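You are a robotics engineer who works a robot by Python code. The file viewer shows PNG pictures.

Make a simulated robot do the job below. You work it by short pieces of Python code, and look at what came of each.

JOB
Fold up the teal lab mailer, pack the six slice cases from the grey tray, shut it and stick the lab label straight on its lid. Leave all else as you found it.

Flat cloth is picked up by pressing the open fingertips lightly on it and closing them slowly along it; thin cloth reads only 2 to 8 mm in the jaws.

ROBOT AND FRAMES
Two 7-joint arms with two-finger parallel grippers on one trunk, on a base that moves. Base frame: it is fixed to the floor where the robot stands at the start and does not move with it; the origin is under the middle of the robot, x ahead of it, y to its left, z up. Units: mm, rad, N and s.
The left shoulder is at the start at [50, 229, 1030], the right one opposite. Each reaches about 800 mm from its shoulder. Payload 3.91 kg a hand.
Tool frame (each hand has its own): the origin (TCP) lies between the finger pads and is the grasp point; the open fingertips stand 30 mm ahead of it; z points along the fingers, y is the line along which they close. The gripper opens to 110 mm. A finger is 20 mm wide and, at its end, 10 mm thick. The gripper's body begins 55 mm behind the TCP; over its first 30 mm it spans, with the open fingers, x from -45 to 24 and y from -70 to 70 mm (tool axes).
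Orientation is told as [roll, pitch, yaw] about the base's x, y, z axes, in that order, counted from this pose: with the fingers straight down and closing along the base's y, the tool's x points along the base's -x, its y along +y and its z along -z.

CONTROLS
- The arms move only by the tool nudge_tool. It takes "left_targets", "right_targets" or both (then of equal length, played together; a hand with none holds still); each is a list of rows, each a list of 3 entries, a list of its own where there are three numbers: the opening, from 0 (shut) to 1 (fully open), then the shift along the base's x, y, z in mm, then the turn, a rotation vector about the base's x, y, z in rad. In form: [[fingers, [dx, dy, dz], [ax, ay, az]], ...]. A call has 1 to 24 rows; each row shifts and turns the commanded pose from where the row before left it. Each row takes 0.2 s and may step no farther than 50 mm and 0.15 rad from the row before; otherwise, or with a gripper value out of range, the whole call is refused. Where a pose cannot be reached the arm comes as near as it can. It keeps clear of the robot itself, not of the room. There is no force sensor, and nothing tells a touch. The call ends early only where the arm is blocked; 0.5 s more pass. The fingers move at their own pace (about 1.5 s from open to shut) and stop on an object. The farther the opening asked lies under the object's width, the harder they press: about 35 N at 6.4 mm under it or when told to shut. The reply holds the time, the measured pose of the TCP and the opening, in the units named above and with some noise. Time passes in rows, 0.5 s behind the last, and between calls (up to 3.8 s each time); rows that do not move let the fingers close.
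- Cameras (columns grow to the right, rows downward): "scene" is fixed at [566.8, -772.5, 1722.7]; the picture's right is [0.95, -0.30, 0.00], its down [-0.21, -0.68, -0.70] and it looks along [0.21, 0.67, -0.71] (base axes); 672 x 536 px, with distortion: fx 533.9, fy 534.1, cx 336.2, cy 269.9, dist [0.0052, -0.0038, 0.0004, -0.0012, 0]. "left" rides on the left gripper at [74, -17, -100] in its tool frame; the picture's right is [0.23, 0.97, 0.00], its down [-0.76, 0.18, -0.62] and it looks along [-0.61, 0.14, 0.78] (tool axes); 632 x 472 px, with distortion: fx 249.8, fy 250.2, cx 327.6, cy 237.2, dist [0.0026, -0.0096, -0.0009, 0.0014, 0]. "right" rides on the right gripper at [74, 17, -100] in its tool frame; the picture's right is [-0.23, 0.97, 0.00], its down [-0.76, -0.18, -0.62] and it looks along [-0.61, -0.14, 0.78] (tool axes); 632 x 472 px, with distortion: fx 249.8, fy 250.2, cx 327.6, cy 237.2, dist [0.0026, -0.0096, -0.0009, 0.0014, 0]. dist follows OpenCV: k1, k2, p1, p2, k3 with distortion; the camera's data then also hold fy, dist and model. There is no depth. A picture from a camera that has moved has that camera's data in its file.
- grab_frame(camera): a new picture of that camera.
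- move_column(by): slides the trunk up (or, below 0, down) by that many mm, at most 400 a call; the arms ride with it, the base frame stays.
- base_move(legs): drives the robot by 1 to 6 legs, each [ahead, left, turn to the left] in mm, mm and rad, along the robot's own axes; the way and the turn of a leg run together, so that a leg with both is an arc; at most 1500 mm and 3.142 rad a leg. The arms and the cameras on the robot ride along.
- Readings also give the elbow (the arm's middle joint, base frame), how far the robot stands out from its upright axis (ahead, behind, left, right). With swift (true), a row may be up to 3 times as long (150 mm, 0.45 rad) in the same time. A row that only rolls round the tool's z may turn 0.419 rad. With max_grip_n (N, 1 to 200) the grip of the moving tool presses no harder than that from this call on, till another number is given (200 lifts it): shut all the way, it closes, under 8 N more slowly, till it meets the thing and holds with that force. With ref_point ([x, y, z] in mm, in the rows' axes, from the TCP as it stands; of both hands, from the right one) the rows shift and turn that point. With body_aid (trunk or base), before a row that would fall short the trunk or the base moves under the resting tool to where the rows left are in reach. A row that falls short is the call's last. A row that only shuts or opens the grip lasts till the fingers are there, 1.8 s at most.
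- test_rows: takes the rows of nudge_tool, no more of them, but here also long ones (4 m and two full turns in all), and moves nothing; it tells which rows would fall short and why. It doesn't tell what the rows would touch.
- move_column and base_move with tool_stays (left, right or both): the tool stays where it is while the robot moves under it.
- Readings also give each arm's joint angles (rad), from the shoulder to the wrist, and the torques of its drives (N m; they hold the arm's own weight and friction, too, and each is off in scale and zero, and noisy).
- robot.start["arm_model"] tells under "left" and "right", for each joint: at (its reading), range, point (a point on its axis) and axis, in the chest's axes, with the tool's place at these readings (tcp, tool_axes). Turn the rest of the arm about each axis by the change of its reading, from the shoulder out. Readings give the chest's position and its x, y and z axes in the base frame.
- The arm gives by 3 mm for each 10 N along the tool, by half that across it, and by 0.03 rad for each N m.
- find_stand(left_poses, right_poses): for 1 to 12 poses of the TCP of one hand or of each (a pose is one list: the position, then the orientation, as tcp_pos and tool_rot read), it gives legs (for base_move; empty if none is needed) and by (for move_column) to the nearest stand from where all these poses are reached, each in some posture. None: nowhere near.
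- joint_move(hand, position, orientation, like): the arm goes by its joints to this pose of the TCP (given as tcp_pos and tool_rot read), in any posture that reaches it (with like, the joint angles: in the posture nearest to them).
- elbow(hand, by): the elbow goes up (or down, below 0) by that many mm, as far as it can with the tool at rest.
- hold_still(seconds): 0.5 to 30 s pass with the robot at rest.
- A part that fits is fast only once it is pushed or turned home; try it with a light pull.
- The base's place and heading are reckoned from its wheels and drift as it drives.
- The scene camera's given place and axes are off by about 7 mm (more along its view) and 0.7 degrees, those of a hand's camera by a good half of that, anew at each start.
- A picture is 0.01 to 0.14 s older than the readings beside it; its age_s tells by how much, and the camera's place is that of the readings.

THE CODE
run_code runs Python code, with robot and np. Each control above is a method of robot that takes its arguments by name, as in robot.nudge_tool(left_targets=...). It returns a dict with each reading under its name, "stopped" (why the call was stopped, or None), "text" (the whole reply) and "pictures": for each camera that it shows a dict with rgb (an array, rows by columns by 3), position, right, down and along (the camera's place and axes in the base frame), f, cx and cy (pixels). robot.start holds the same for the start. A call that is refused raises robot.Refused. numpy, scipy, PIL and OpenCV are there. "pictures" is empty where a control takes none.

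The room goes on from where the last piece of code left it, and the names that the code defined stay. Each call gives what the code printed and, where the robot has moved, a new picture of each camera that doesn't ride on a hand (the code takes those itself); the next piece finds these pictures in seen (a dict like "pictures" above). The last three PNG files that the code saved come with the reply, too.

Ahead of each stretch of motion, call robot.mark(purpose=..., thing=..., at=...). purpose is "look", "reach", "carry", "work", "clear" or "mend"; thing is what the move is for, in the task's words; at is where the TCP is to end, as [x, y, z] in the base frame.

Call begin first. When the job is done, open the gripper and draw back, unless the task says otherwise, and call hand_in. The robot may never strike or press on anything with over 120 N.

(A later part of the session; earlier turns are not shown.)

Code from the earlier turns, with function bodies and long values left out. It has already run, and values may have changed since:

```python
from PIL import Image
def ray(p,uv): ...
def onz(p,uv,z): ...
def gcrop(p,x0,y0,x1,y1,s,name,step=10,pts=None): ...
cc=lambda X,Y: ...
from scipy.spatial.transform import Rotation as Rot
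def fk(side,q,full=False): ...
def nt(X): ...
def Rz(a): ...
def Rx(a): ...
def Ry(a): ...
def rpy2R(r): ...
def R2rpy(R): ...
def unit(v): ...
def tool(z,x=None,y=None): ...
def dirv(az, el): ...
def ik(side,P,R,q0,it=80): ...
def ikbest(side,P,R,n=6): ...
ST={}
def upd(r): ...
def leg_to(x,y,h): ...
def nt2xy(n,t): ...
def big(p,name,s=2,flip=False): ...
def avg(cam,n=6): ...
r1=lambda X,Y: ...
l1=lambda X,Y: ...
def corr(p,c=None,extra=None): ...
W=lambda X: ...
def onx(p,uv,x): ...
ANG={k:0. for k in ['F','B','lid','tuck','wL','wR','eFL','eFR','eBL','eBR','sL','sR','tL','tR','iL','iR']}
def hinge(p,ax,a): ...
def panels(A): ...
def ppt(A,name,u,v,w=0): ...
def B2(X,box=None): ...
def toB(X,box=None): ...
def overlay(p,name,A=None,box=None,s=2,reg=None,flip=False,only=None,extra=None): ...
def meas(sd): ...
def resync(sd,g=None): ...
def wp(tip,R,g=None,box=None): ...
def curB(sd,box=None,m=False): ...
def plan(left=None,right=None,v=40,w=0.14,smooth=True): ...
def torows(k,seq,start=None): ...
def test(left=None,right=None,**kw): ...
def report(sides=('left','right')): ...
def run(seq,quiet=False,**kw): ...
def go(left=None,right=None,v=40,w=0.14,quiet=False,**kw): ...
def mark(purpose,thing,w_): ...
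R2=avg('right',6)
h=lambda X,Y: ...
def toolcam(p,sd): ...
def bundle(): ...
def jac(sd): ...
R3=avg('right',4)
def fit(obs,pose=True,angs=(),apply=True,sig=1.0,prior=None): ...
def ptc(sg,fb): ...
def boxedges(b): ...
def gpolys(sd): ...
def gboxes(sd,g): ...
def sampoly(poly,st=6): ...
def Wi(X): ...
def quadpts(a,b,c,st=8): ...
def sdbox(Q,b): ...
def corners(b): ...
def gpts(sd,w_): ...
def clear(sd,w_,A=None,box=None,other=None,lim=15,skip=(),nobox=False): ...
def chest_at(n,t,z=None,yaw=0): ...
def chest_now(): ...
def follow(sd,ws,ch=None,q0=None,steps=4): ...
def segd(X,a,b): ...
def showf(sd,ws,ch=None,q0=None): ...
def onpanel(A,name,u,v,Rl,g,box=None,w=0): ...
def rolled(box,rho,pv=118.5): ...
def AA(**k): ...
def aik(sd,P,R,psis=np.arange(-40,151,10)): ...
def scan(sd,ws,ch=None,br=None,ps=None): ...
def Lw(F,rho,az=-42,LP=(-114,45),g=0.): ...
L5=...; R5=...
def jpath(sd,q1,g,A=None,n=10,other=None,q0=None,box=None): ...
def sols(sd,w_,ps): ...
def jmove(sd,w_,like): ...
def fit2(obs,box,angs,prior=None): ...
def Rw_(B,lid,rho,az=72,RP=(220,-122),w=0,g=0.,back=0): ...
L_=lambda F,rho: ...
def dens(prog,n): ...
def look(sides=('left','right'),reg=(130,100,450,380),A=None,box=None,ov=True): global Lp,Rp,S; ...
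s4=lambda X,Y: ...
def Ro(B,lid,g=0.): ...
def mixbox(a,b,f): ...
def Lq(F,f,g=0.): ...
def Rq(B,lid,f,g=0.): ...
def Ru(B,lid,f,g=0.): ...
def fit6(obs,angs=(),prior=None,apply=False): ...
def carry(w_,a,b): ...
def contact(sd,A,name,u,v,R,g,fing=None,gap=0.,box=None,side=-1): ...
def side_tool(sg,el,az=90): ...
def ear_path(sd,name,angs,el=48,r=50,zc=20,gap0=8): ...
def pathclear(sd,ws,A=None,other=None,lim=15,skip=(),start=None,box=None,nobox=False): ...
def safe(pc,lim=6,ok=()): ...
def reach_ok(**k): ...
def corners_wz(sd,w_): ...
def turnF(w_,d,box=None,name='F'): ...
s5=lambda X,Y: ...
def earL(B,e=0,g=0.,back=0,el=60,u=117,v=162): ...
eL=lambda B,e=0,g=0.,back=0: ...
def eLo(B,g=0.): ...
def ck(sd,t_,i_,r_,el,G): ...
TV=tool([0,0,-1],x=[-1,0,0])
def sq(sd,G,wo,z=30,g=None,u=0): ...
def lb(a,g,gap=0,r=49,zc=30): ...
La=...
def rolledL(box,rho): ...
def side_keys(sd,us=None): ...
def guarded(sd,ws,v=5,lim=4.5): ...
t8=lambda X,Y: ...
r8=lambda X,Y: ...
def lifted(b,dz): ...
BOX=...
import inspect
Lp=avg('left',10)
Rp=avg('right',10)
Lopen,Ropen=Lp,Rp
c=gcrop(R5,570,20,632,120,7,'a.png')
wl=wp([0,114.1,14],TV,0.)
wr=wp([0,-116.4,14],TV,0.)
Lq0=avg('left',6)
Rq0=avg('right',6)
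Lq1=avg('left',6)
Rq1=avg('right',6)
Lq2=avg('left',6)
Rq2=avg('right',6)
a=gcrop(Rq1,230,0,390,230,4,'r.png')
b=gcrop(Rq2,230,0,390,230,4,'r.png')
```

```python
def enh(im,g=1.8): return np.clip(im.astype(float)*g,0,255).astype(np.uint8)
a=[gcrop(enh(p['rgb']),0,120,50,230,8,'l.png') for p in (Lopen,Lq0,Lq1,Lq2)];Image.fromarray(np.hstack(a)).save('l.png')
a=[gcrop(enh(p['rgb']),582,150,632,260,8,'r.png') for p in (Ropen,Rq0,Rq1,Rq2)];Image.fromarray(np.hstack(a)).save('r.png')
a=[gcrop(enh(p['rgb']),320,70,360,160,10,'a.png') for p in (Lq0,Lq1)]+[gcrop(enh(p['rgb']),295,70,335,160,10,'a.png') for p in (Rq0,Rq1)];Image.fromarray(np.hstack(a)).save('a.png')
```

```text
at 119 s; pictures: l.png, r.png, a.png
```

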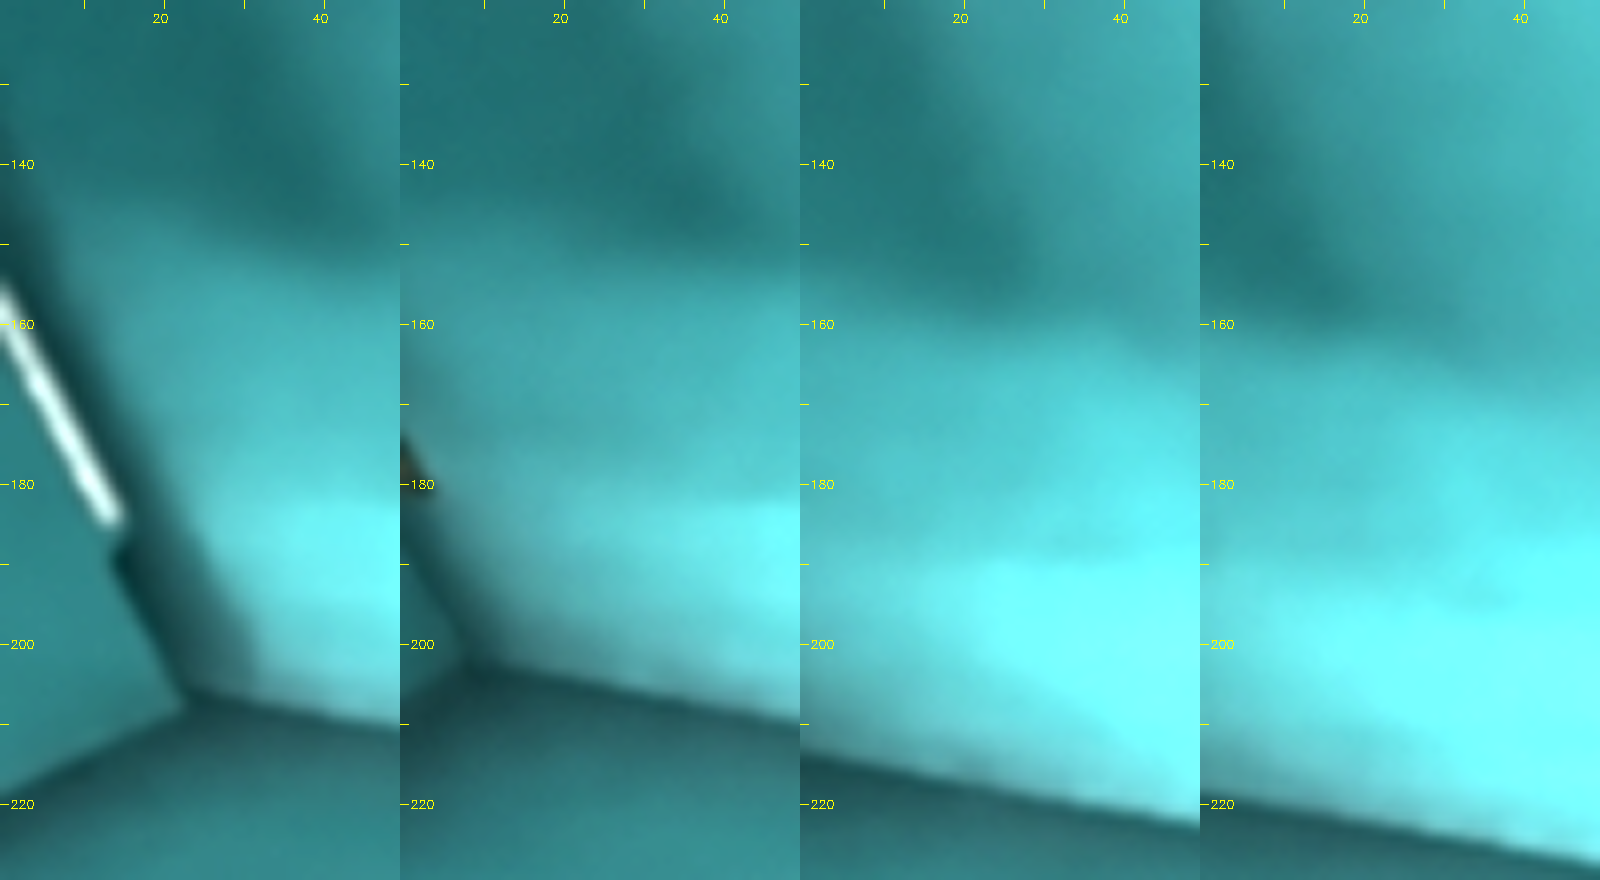

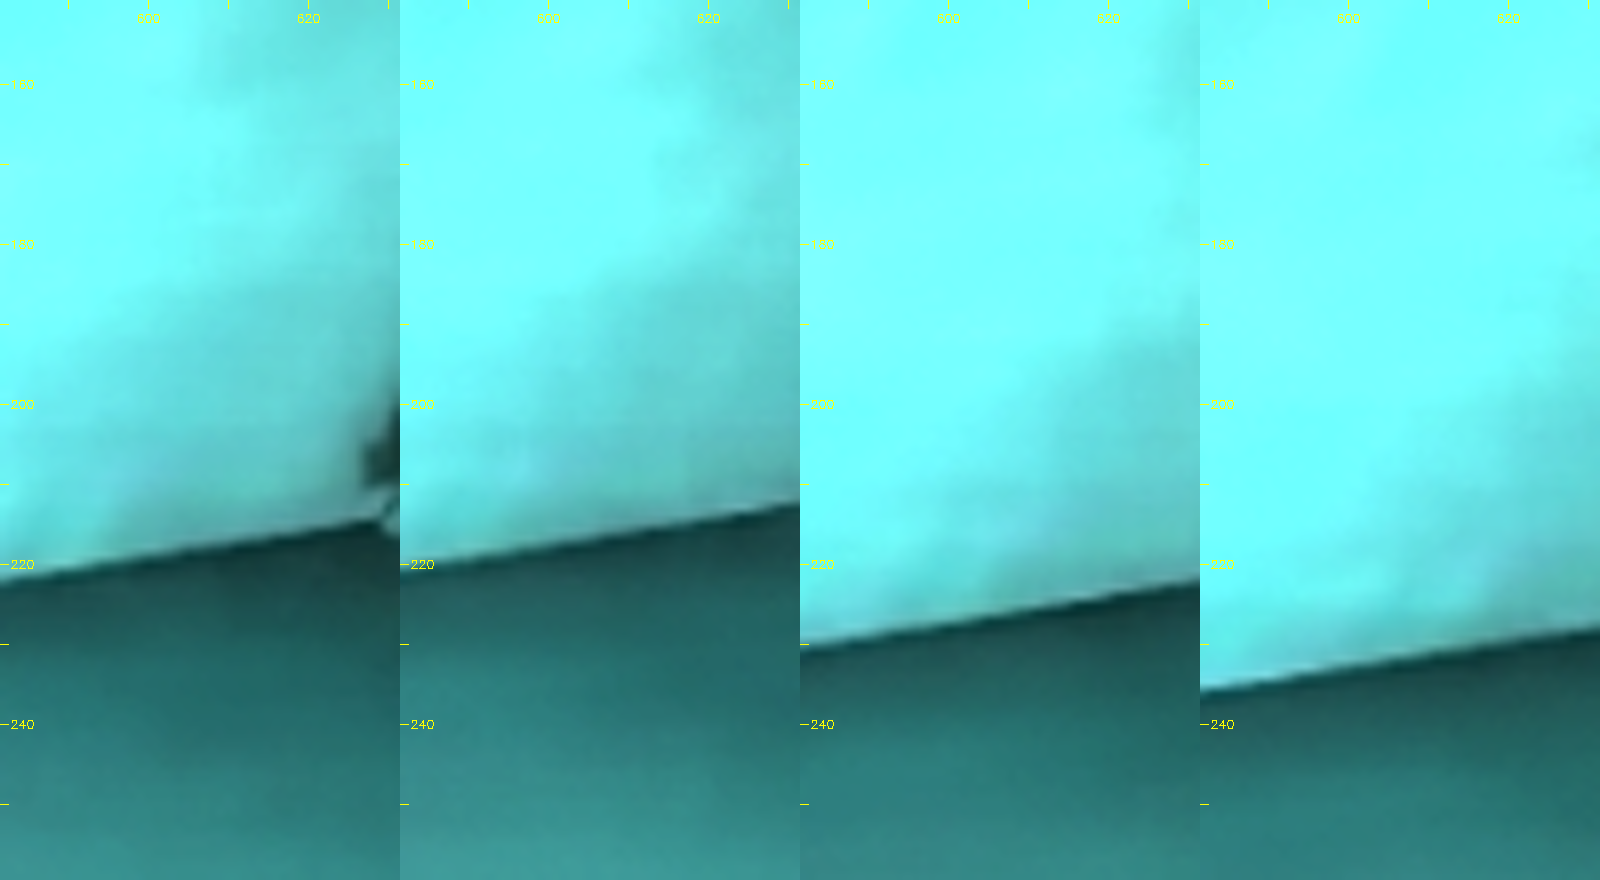

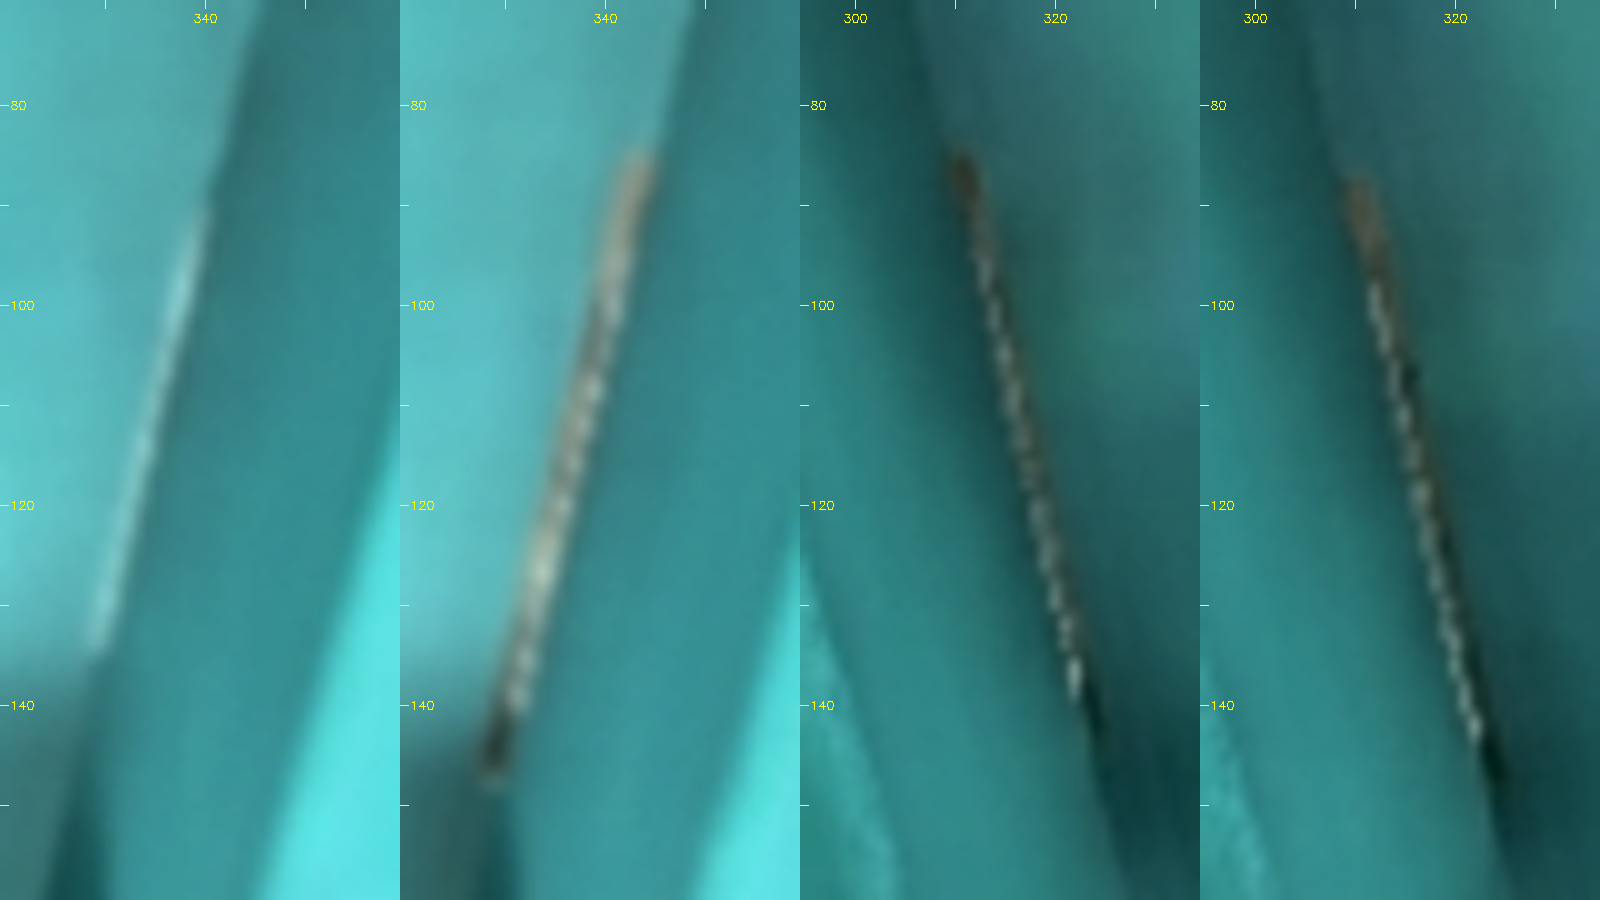

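```python
def pit(a): return Rot.from_euler('y',-a,degrees=True).as_matrix()@TV
print(pit(38).round(2))
ANG['lid']=-36
for al in (38,):
  for z in (32,20):
    wl=wp([10,114.3,z],pit(al),.13);wr=wp([10,-116.6,z],pit(al),.13)
    print(al,z,clear('left',wl,ANG,lim=25),'\n',clear('right',wr,ANG,lim=25))
print(reach_ok(left=[wp([10,114.3,32],pit(38),.13),wp([10,114.3,10],pit(38),.13)],right=[wp([10,-116.6,32],pit(38),.13),wp([10,-116.6,10],pit(38),.13)]))
```

```text
[[-0.79  0.    0.62]
 [ 0.    1.    0.  ]
 [-0.62  0.   -0.79]]
38 32 {'disp': (24, 'f+'), 'floor': (25, 'f-'), 'eFL': (5, 'f+'), 'eBL': (5, 'f+'), 'sL': (3, 'F+'), 'tL': (3, 'F+'), 'iL': (5, 'F-')} 
 {'floor': (25, 'f-'), 'eFR': (7, 'F+'), 'eBR': (7, 'f+'), 'sR': (5, 'f-'), 'tR': (3, 'F+'), 'iR': (3, 'F+')}
38 20 {'disp': (16, 'body'), 'floor': (13, 'f-'), 'F': (15, 'body2'), 'eFL': (0, 'body'), 'eBL': (5, 'f+'), 'sL': (0, 'body'), 'tL': (0, 'body'), 'iL': (0, 'body'), 'table': (13, 'f+')} 
 {'floor': (13, 'f+'), 'F': (15, 'body2'), 'eFR': (0, 'body'), 'eBR': (7, 'F+'), 'sR': (0, 'body'), 'tR': (0, 'body'), 'iR': (0, 'body'), 'table': (13, 'f+')}
every row is in reach
True
at 119 s; pictures: scene
```

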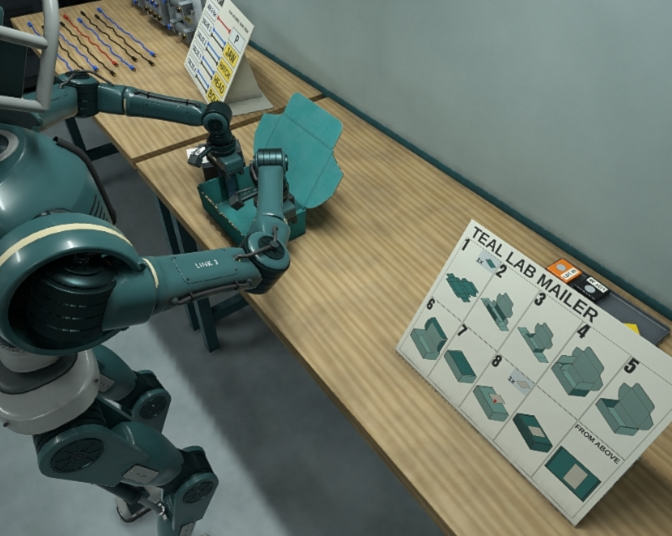

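```python
def seatwp(sd,al,zc,g,uc=-7):
    v=114.3 if sd=='left' else -116.6
    a=np.radians(al);return wp([uc+10*np.cos(a),v,zc+10*np.sin(a)],pit(al),g)
L=[seatwp('left',18,16,.15,-9),seatwp('left',35,19,.13,-6)];Rr=[seatwp('right',18,16,.15,-9),seatwp('right',35,19,.13,-6)]
print(pathclear('left',L,lim=15),pathclear('right',Rr,lim=15))
mark('mend','mailer side walls: press the tabs into their slots',L[-1])
go(left=L,right=Rr,v=20,w=.11,quiet=True)
go(left=[seatwp('left',35,19,0.,-6)],right=[seatwp('right',35,19,0.,-6)],max_grip_n=10)
look(ov=False)
```

```text
{'floor': (13, 'f-', '0/7'), 'eFL': (5, 'f+', '4/7'), 'eBL': (5, 'f+', '4/7'), 'sL': (3, 'F+', '4/7'), 'tL': (3, 'F+', '4/7'), 'iL': (5, 'F-', '4/7'), 'table': (14, 'f-', '0/7')} {'floor': (13, 'f+', '0/7'), 'eFR': (7, 'F+', '4/7'), 'eBR': (7, 'f+', '4/7'), 'sR': (5, 'f-', '4/7'), 'tR': (3, 'F+', '4/7'), 'iR': (3, 'F+', '4/7'), 'table': (14, 'f-', '0/7')}
left tipB [  3.  113.   24.2] errB [ 0.8 -1.2 -0.5] rerr [-0.001 -0.    -0.004] open 9.0 q [ 1.03  1.11 -1.49  1.96  0.61 -0.96  1.15] elb [-321.  326.  293.]
right tipB [   0.6 -118.2   25.1] errB [-1.5 -1.5  0.4] rerr [-0.002  0.004 -0.005] open 8.7 q [ 1.08  0.1  -1.55  1.54 -2.66  1.47 -1.65] elb [-181. -411.  226.]
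at 122 s; pictures: scene, l.png, r.png, s.png
```

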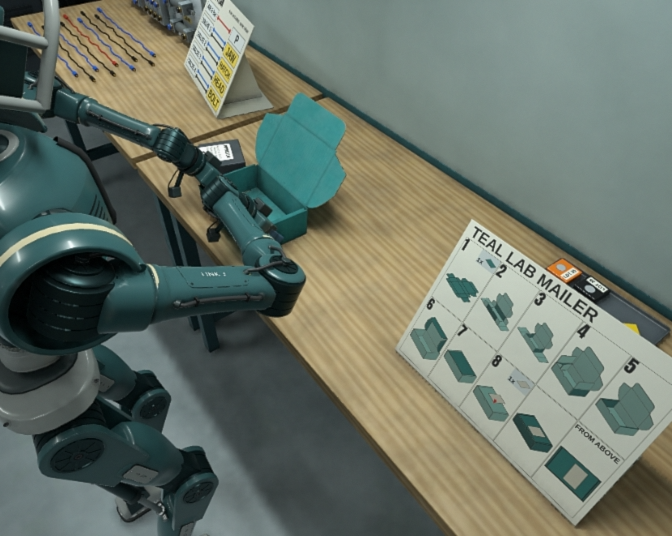

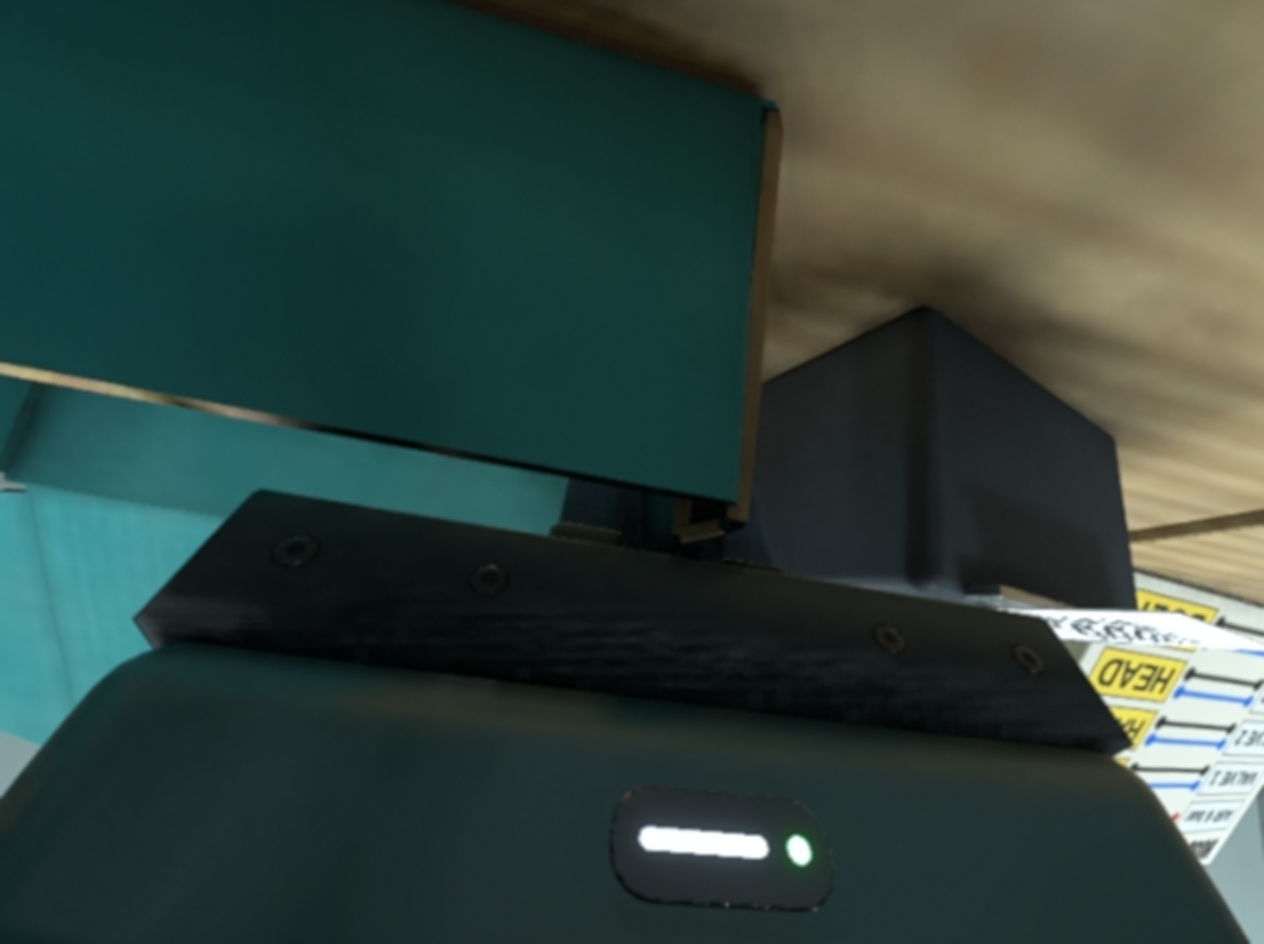

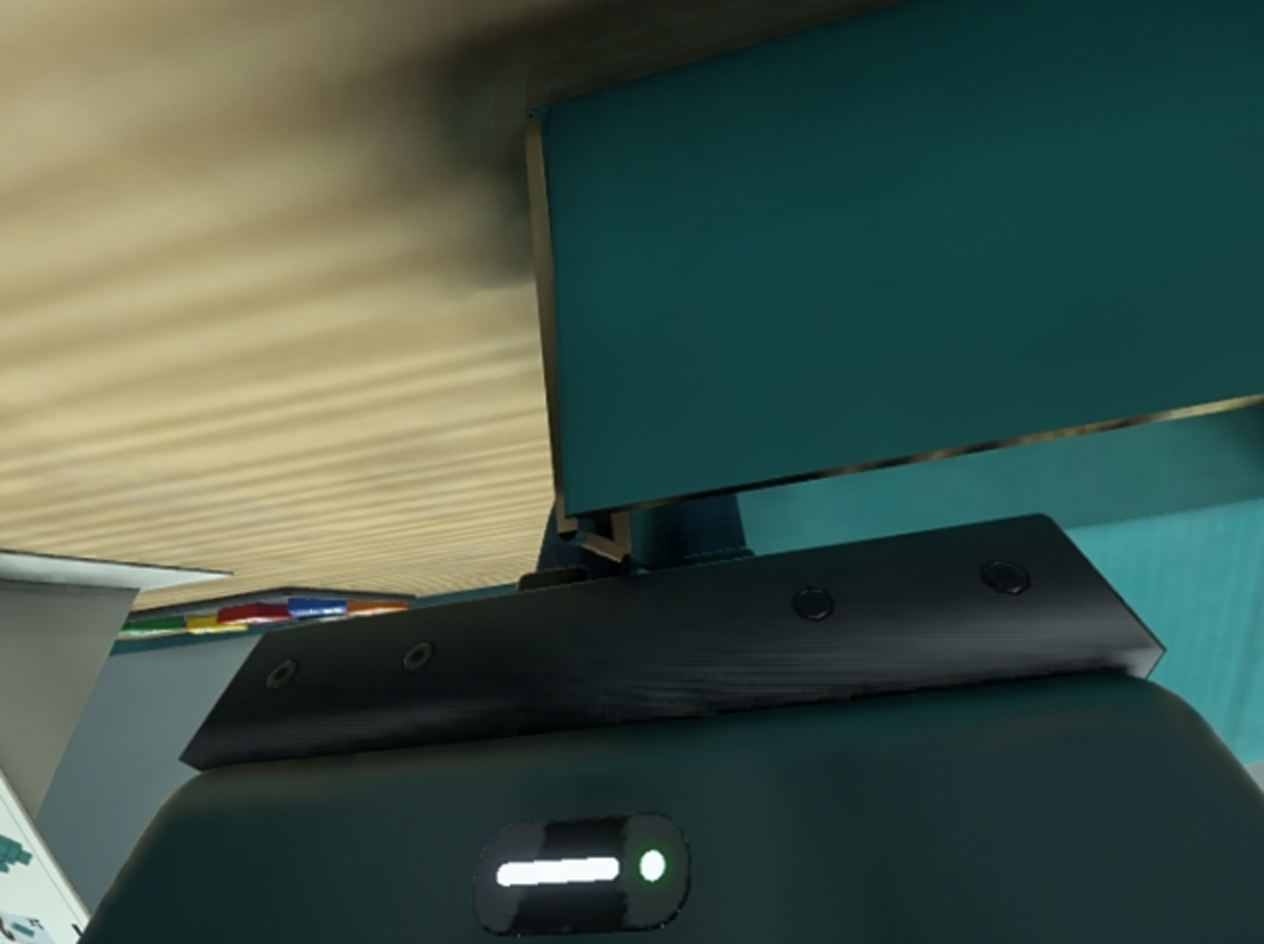

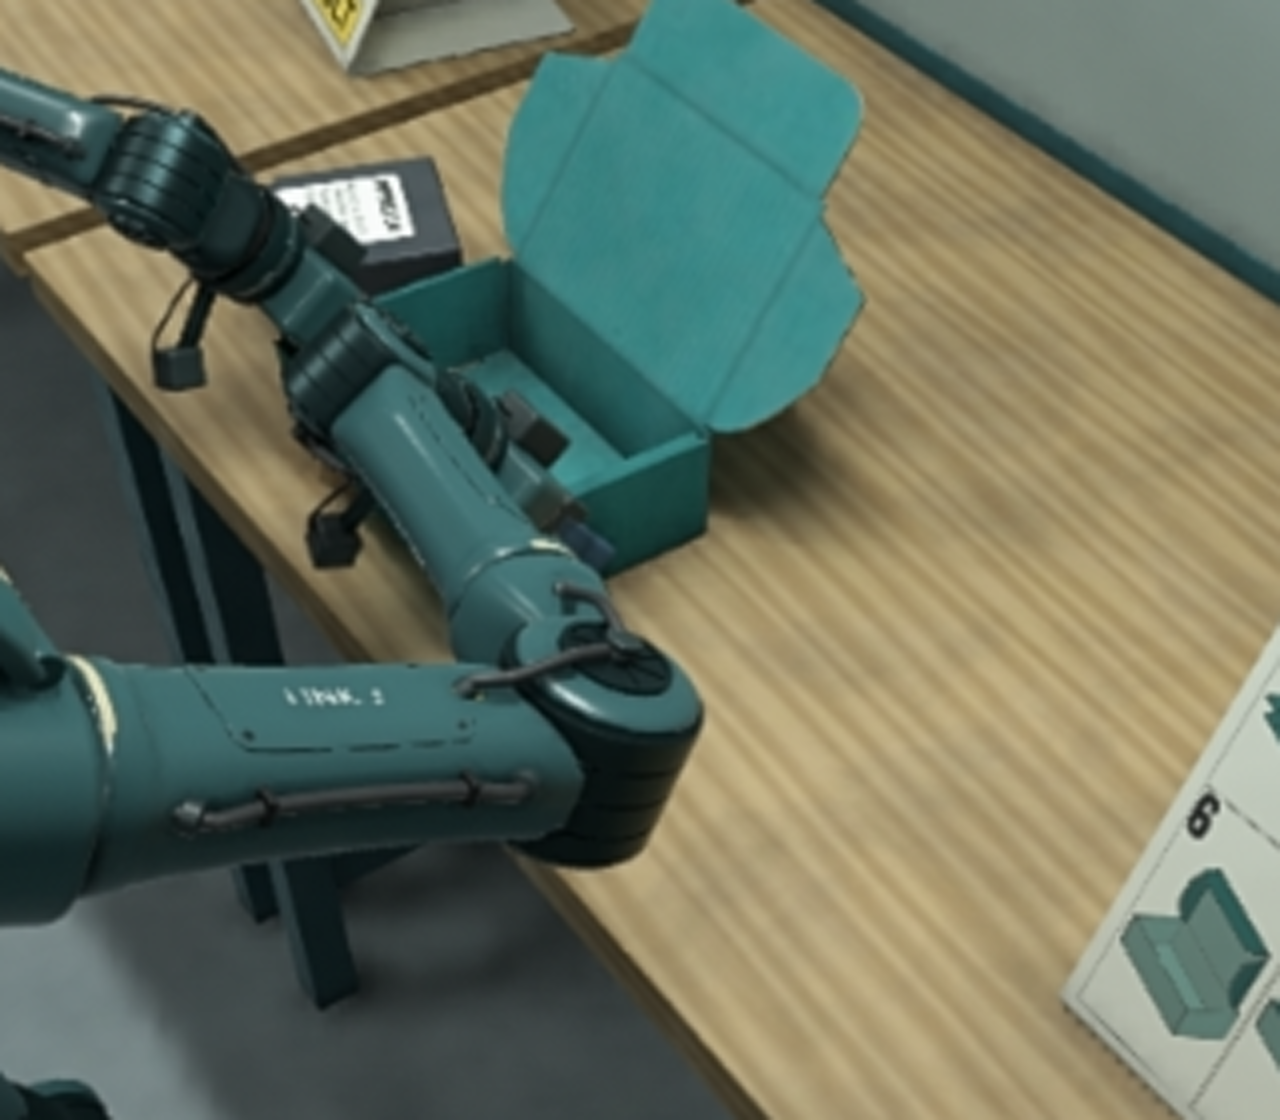

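```python
def strips(name='a.png',prev=None):
    global Lp,Rp
    Lp=avg('left',6);Rp=avg('right',6)
    a=gcrop(enh(Lp['rgb'],2.5),315,225,395,300,9,name);b=gcrop(enh(Rp['rgb'],2.5),255,230,335,305,9,name);im=np.hstack([a,b])
    Image.fromarray(im if prev is None else np.vstack([prev,im])).save(name);return im
im0=strips()
go(left=[seatwp('left',35,6,0.,-6)],right=[seatwp('right',35,6,0.,-6)],v=4)
im1=strips(prev=im0)
print(ST['left_joint torques'],ST['right_joint torques'])
```

```text
left tipB [  1.2 112.5  20.9] errB [-1.3 -1.7  8.9] rerr [-0.    -0.014 -0.004] open 9.3 q [ 1.02  1.11 -1.49  1.95  0.59 -0.95  1.16] elb [-316.  327.  294.]
right tipB [  -0.2 -117.    23.4] errB [-2.7 -0.3 11.4] rerr [-0.    -0.014 -0.005] open 8.7 q [ 1.11  0.09 -1.6   1.53 -2.65  1.44 -1.61] elb [-175. -408.  232.]
[4.46, 3.03, 0.95, -0.74, 0.34, -0.41, 0.03] [4.01, 0.19, 0.66, 0.34, 1.4, -0.52, 0.05]
at 123 s; pictures: scene, a.png
```

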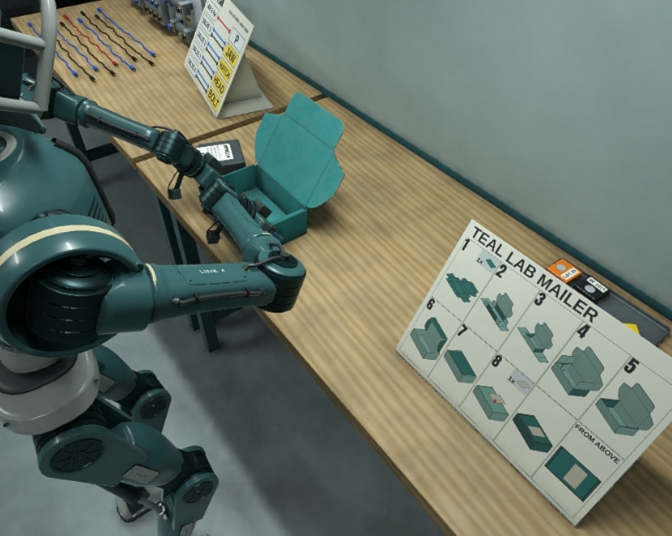

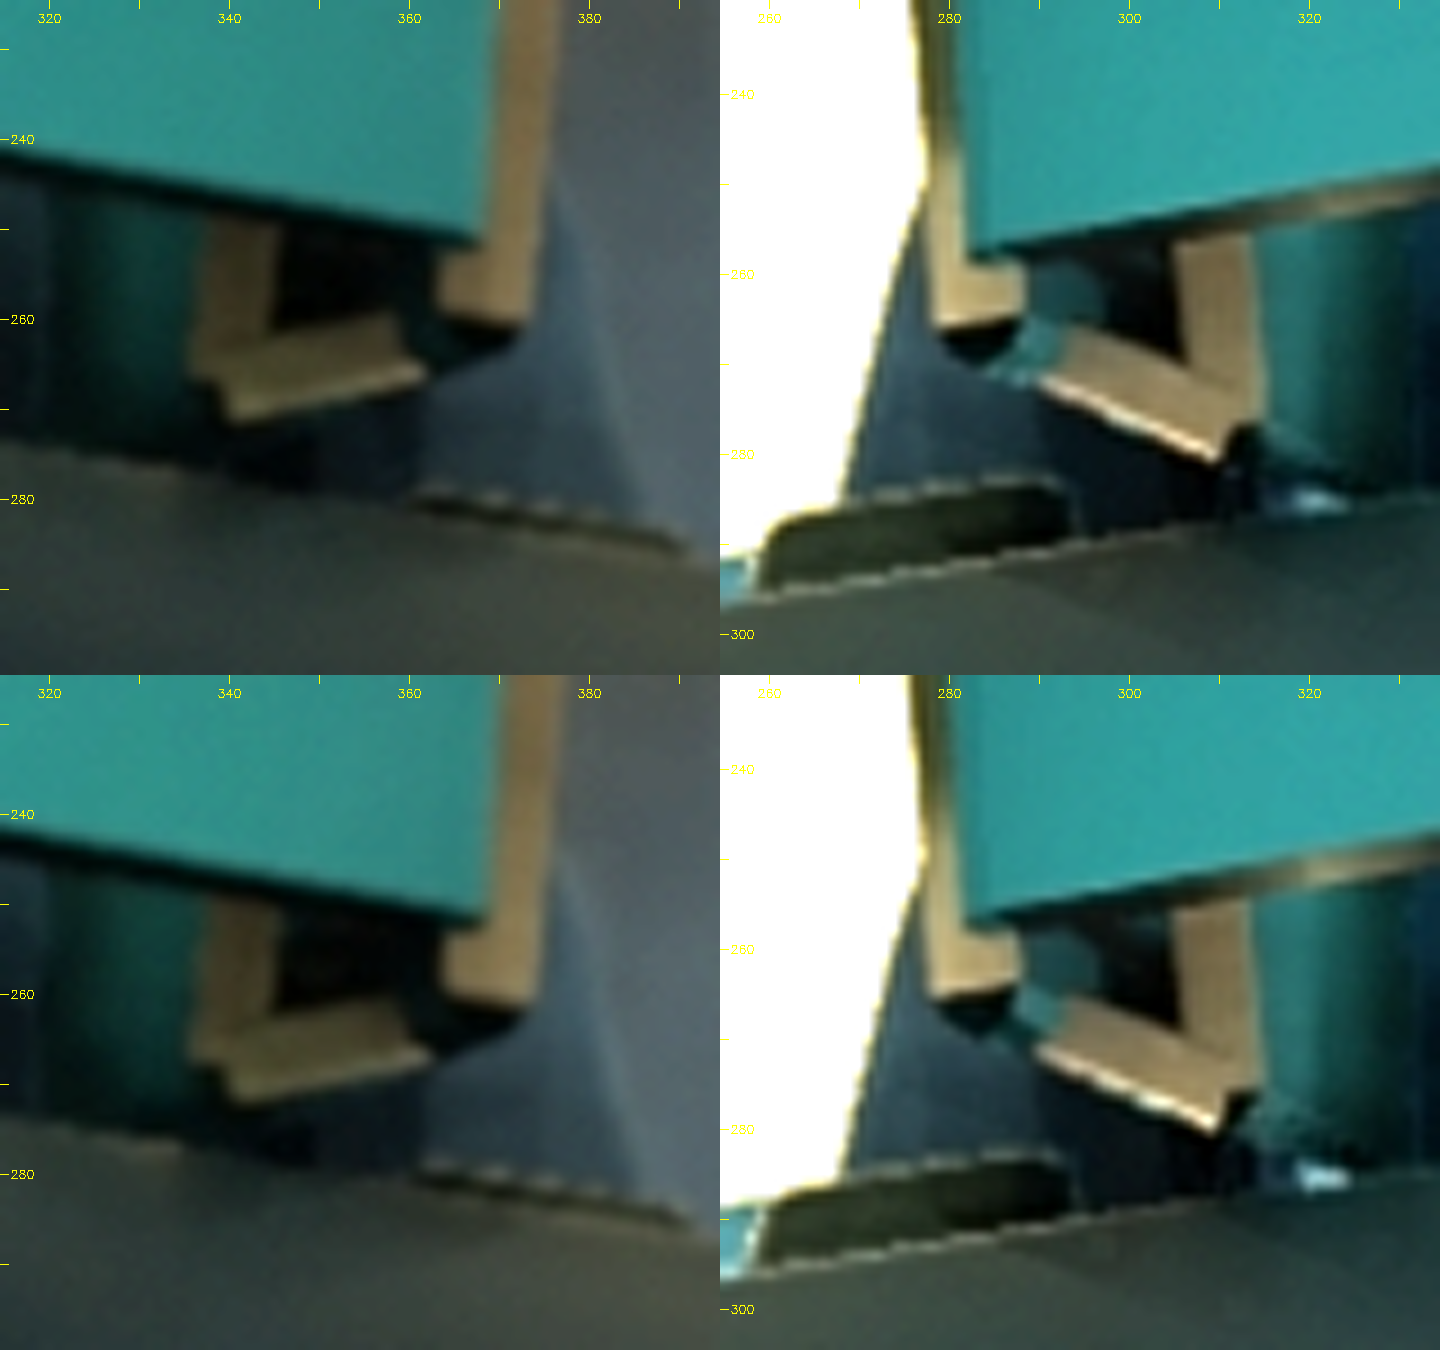

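```python
go(left=[seatwp('left',35,1,0.,-6),None,None],right=[seatwp('right',35,2,0.,-6),None,None],v=3,max_grip_n=4)
im2=strips(prev=im1)
print(ST['left_joint torques'],ST['right_joint torques'])
```

```text
STOPPED None t: 123.7
left_tcp_pos: [636.7, 378.8, 903.0]
left_tool_rot: [-0.002, -0.606, 0.347]
left_opening: 9.3
left_joint angles: [1.019, 1.101, -1.494, 1.939, 0.613, -0.951, 1.147]
left_joint torques: [3.48, 3.35, -0.11, -0.58, 0.28, -0.64, -0.01]
left_elbow: [283.7, 477.2, 1150.2]
right_tcp_pos: [714.8, 162.4, 906.9]
right_tool_rot: [0.002, -0.625, 0.343]
right_opening: 8.7
right_joint angles: [1.114, 0.091, -1.6, 1.527, -2.649, 1.44, -1.606]
right_joint torques: [1.4, 0.6, -0.92, -0.3, 2.29, -0.46, 0.07]
right_elbow: [666.7, -164.7, 1091.1]
left joints allow a turn about the tool's z of: [4.712, -3.142]
right joints allow a turn about the tool's z of: [4.712, -1.92]
trunk travel left (down, up): [-452.0, 51.0]
robot x, y, heading: [277.1, -54.3, 0.349]
stands out: [512.0, 295.0, 559.0, 295.0]
chest position: [275.1, -57.8, 1230.5]
chest axes: [[0.9407, 0.3393, 0.0039], [-0.3393, 0.9407, 0.0013], [-0.0032, -0.0026, 1.0]]
left tipB [ -0.1 113.1  19. ] errB [-2.1 -1.1 12.4] rerr [-0.002  0.005 -0.003] open 9.3 q [ 1.02  1.1  -1.49  1.94  0.61 -0.95  1.15] elb [-315.  326.  291.]
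right tipB [  -0.2 -116.9   23.3] errB [-2.7 -0.3 15.3] rerr [ 0.002 -0.014 -0.005] open 8.7 q [ 1.11  0.09 -1.6   1.53 -2.65  1.44 -1.61] elb [-175. -408.  232.]
Traceback (most recent call last):
  File "code85", line 1, in <module>
    go(left=[seatwp('left',35,1,0.,-6),None,None],right=[seatwp('right',35,2,0.,-6),None,None],v=3,max_grip_n=4)
    ~~^^^^^^^^^^^^^^^^^^^^^^^^^^^^^^^^^^^^^^^^^^^^^^^^^^^^^^^^^^^^^^^^^^^^^^^^^^^^^^^^^^^^^^^^^^^^^^^^^^^^^^^^^^
  File "code15", line 57, in go
    def go(left=None,right=None,v=40,w=0.14,quiet=False,**kw): return run(plan(left,right,v,w),quiet,**kw)
                                                                      ~~~^^^^^^^^^^^^^^^^^^^^^^^^^^^^^^^^^
  File "code15", line 54, in run
    print('STOPPED',r['stopped'],r['text']);report(seq.keys());raise RuntimeError('stopped')
                                                               ^^^^^^^^^^^^^^^^^^^^^^^^^^^^^
RuntimeError: stopped
at 124 s; pictures: scene
```

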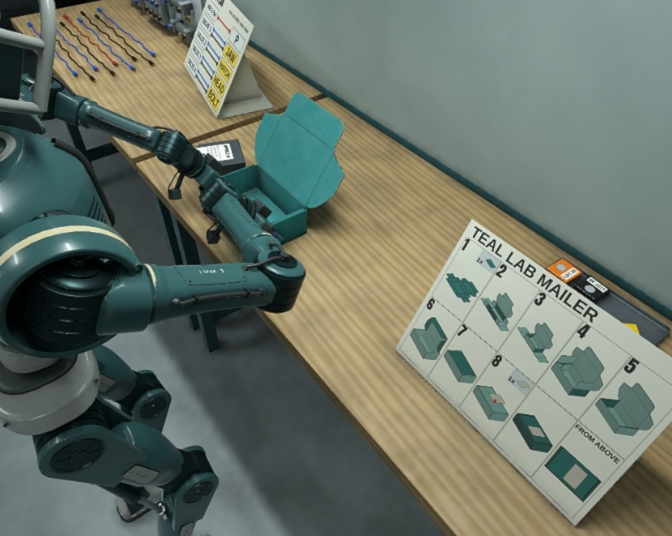

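```python
im2=strips(prev=im1)
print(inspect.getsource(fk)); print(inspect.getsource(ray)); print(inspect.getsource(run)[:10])
def onplane(p,uv,axis,val,box=None):
    box=box or BOX;o,d=ray(corr(p),uv);o=toB(o,box);d=d@box['R'];return o+d*(val-o[axis])/d[axis]
for nm,p,pts in (('L',Lp,[(363,260),(373.5,260.5),(359,260),(362,266),(340,272),(336,266),(345,262),(368,252)]),('R',Rp,[(288,265),(278.5,266),(293,265),(290,271),(310,281),(315,276),(306,270),(283,257)])):
    print(nm,toB(corr(p)['position']).round(1),[onplane(p,q,0,-76).round(1)[1:].tolist() for q in pts])
```

```text
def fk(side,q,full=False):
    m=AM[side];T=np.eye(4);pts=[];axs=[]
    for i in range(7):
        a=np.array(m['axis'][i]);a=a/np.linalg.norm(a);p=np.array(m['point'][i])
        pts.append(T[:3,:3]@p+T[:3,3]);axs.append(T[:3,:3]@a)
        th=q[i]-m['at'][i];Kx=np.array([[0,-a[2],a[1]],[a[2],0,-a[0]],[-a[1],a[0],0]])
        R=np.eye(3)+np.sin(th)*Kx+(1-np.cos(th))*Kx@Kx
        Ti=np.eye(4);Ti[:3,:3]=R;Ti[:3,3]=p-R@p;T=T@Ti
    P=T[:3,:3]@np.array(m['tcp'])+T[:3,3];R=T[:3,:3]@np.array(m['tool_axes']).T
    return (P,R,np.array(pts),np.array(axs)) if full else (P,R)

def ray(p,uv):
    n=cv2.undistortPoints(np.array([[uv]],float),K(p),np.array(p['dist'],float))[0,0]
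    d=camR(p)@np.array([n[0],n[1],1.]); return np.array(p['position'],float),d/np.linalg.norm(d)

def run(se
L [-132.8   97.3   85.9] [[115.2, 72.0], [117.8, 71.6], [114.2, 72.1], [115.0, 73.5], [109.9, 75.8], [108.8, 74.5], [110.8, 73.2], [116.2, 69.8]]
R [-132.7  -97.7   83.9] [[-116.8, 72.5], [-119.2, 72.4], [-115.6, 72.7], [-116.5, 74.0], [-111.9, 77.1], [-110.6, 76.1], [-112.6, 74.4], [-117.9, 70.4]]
at 124 s; pictures: a.png
```

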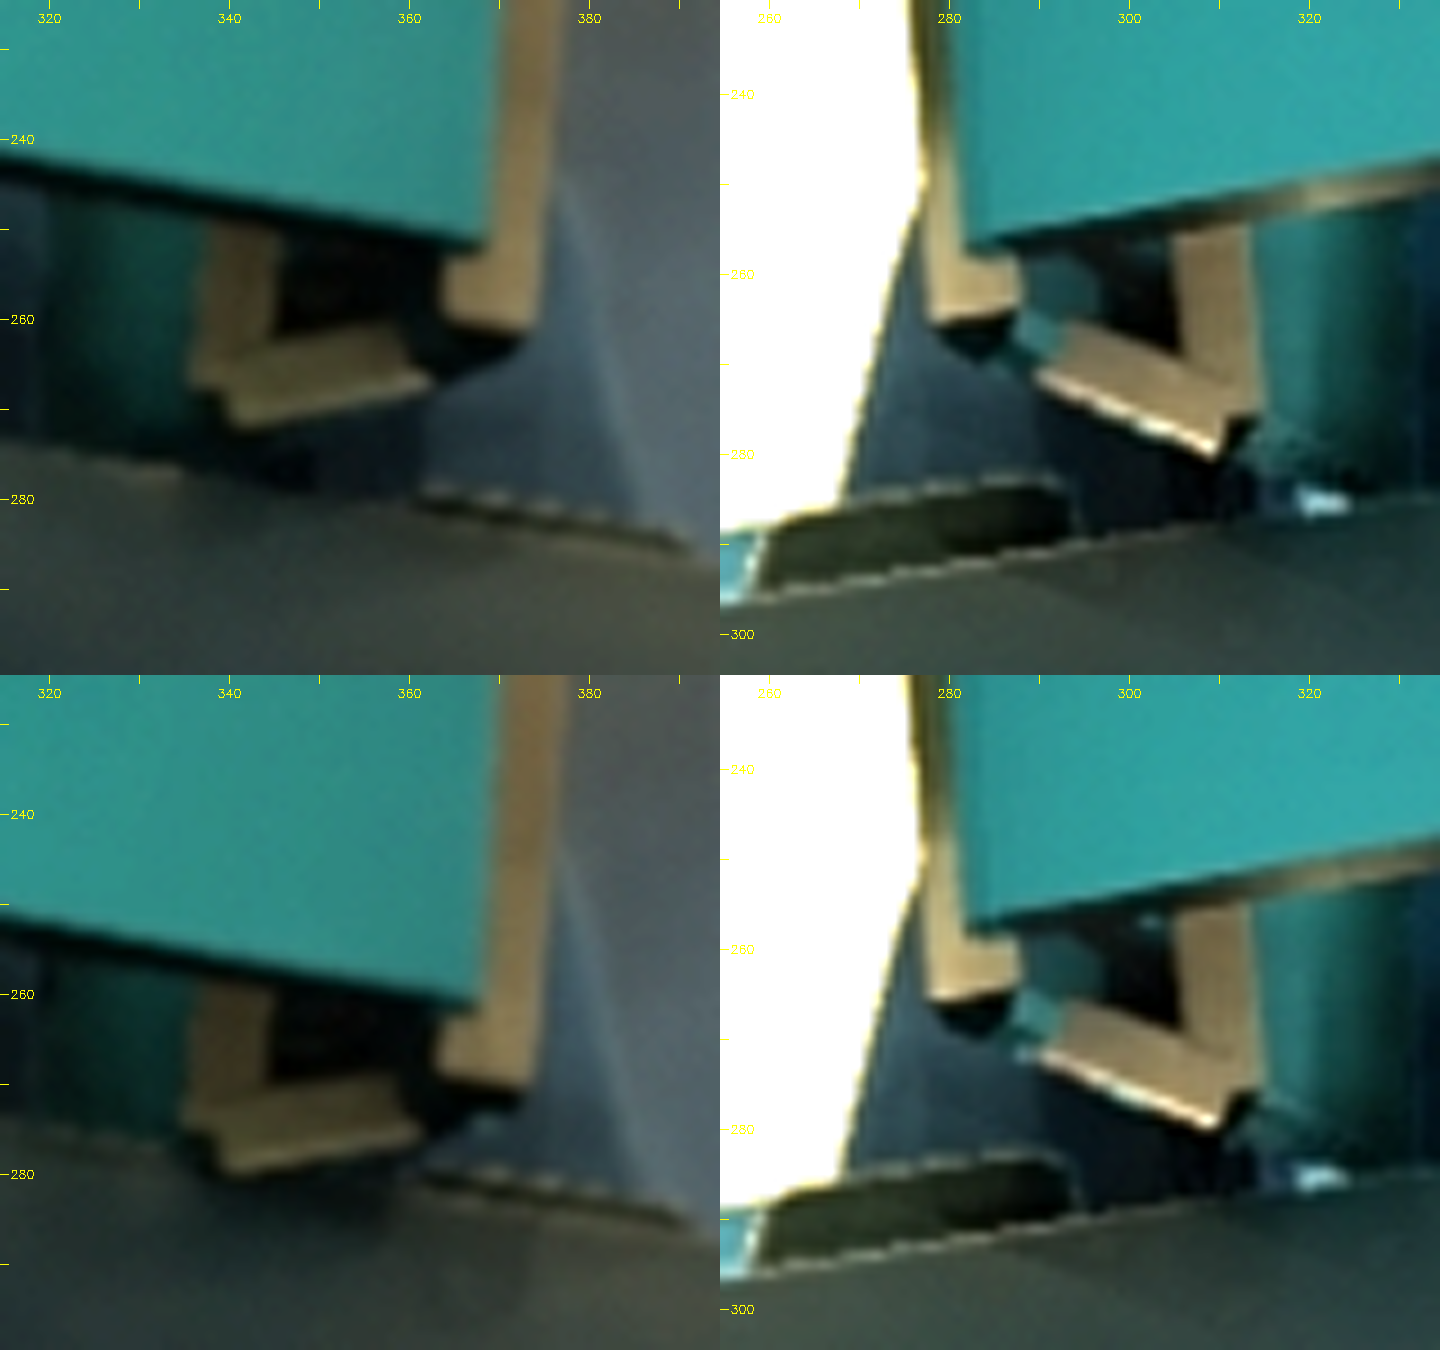

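```python
def seat2(sd,zc,g,dv):
    sg=1 if sd=='left' else -1;w_=seatwp(sd,35,zc,g,-6);return (w_[0]+BOX['R']@np.array([0,sg*dv,0]),w_[1],g)
go(left=[seat2('left',1,.12,1.5),None],right=[seat2('right',4,.12,1.5),None],v=3,max_grip_n=200)
im3=strips(prev=im2)
```

```text
left tipB [ -0.5 112.6  17.7] errB [-2.4 -3.3 11.2] rerr [ 0.004  0.013 -0.   ] open 13.4 q [ 1.02  1.1  -1.49  1.94  0.62 -0.96  1.14] elb [-314.  326.  291.]
right tipB [  -1.2 -117.5   17.3] errB [-3.2  0.5  7.7] rerr [ 0.007  0.009 -0.005] open 13.5 q [ 1.11  0.09 -1.6   1.52 -2.63  1.43 -1.61] elb [-176. -410.  233.]
at 125 s; pictures: scene, a.png
```

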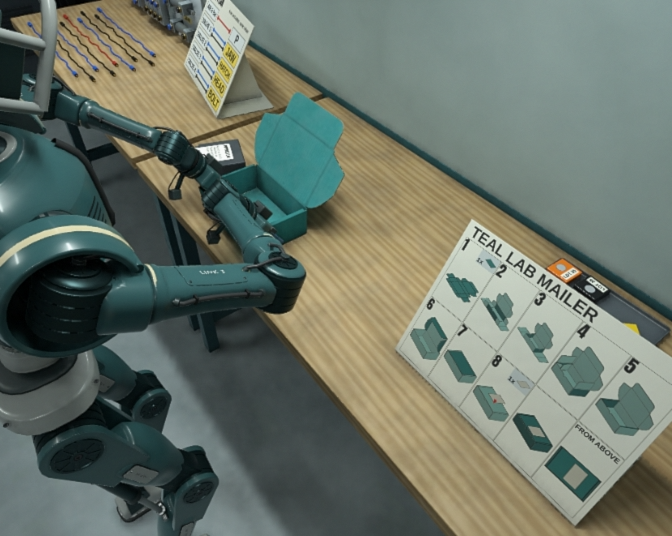

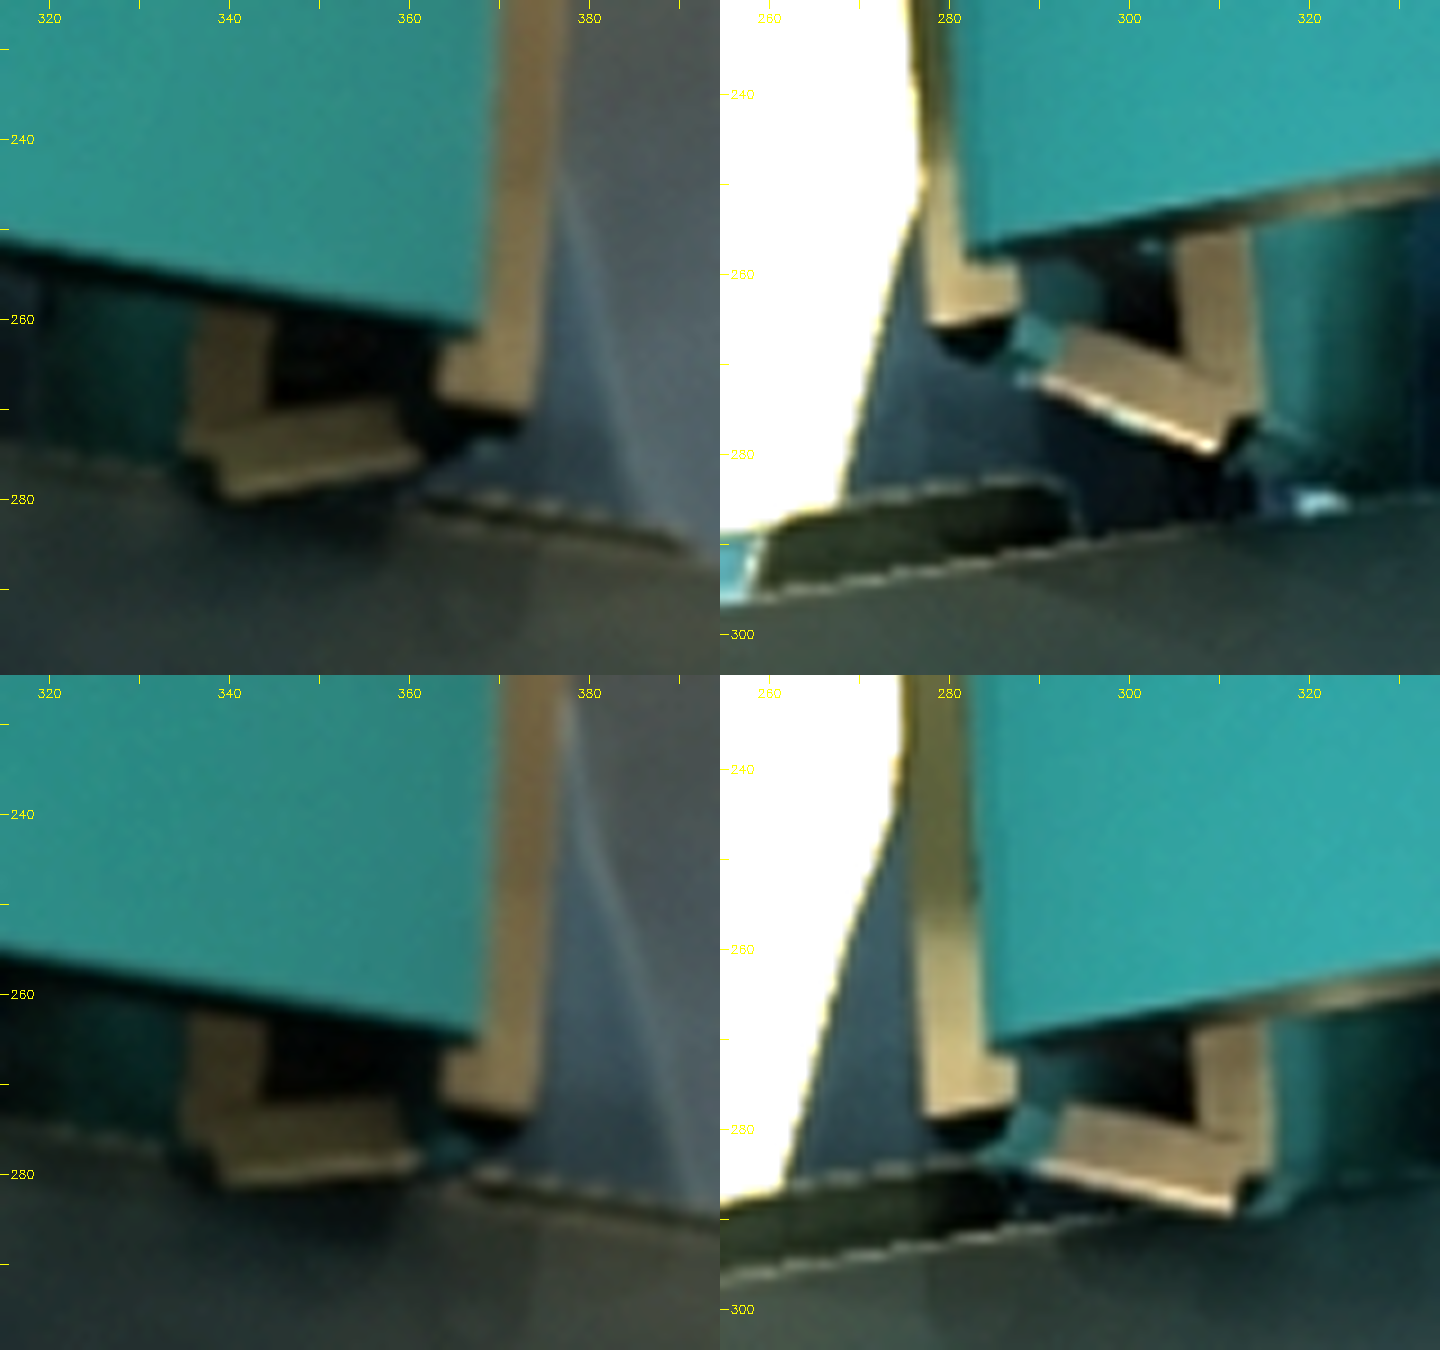

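```python
src=inspect.getsource(run).replace('>15 for k','>GUARD for k');GUARD=19;exec(src)
go(left=[seat2('left',-3,.12,1.5),None],right=[seat2('right',-3,.12,2.5),None],v=3)
im4=strips(prev=im3)
print(ST['left_joint torques'],ST['right_joint torques'])
```

```text
left tipB [ -1.  113.2  14.9] errB [-2.8 -2.8 12.4] rerr [0.004 0.014 0.002] open 13.4 q [ 1.02  1.09 -1.5   1.93  0.62 -0.96  1.14] elb [-315.  324.  291.]
right tipB [  -1.6 -117.8   15.3] errB [-3.2  1.1 13. ] rerr [ 0.013  0.025 -0.009] open 13.5 q [ 1.15  0.09 -1.65  1.51 -2.57  1.4  -1.58] elb [-172. -409.  245.]
[1.64, 3.51, -0.71, -1.93, 0.24, -0.44, -0.11] [2.68, 3.27, -1.36, -1.24, 0.68, 0.58, -0.16]
at 126 s; pictures: scene, a.png
```

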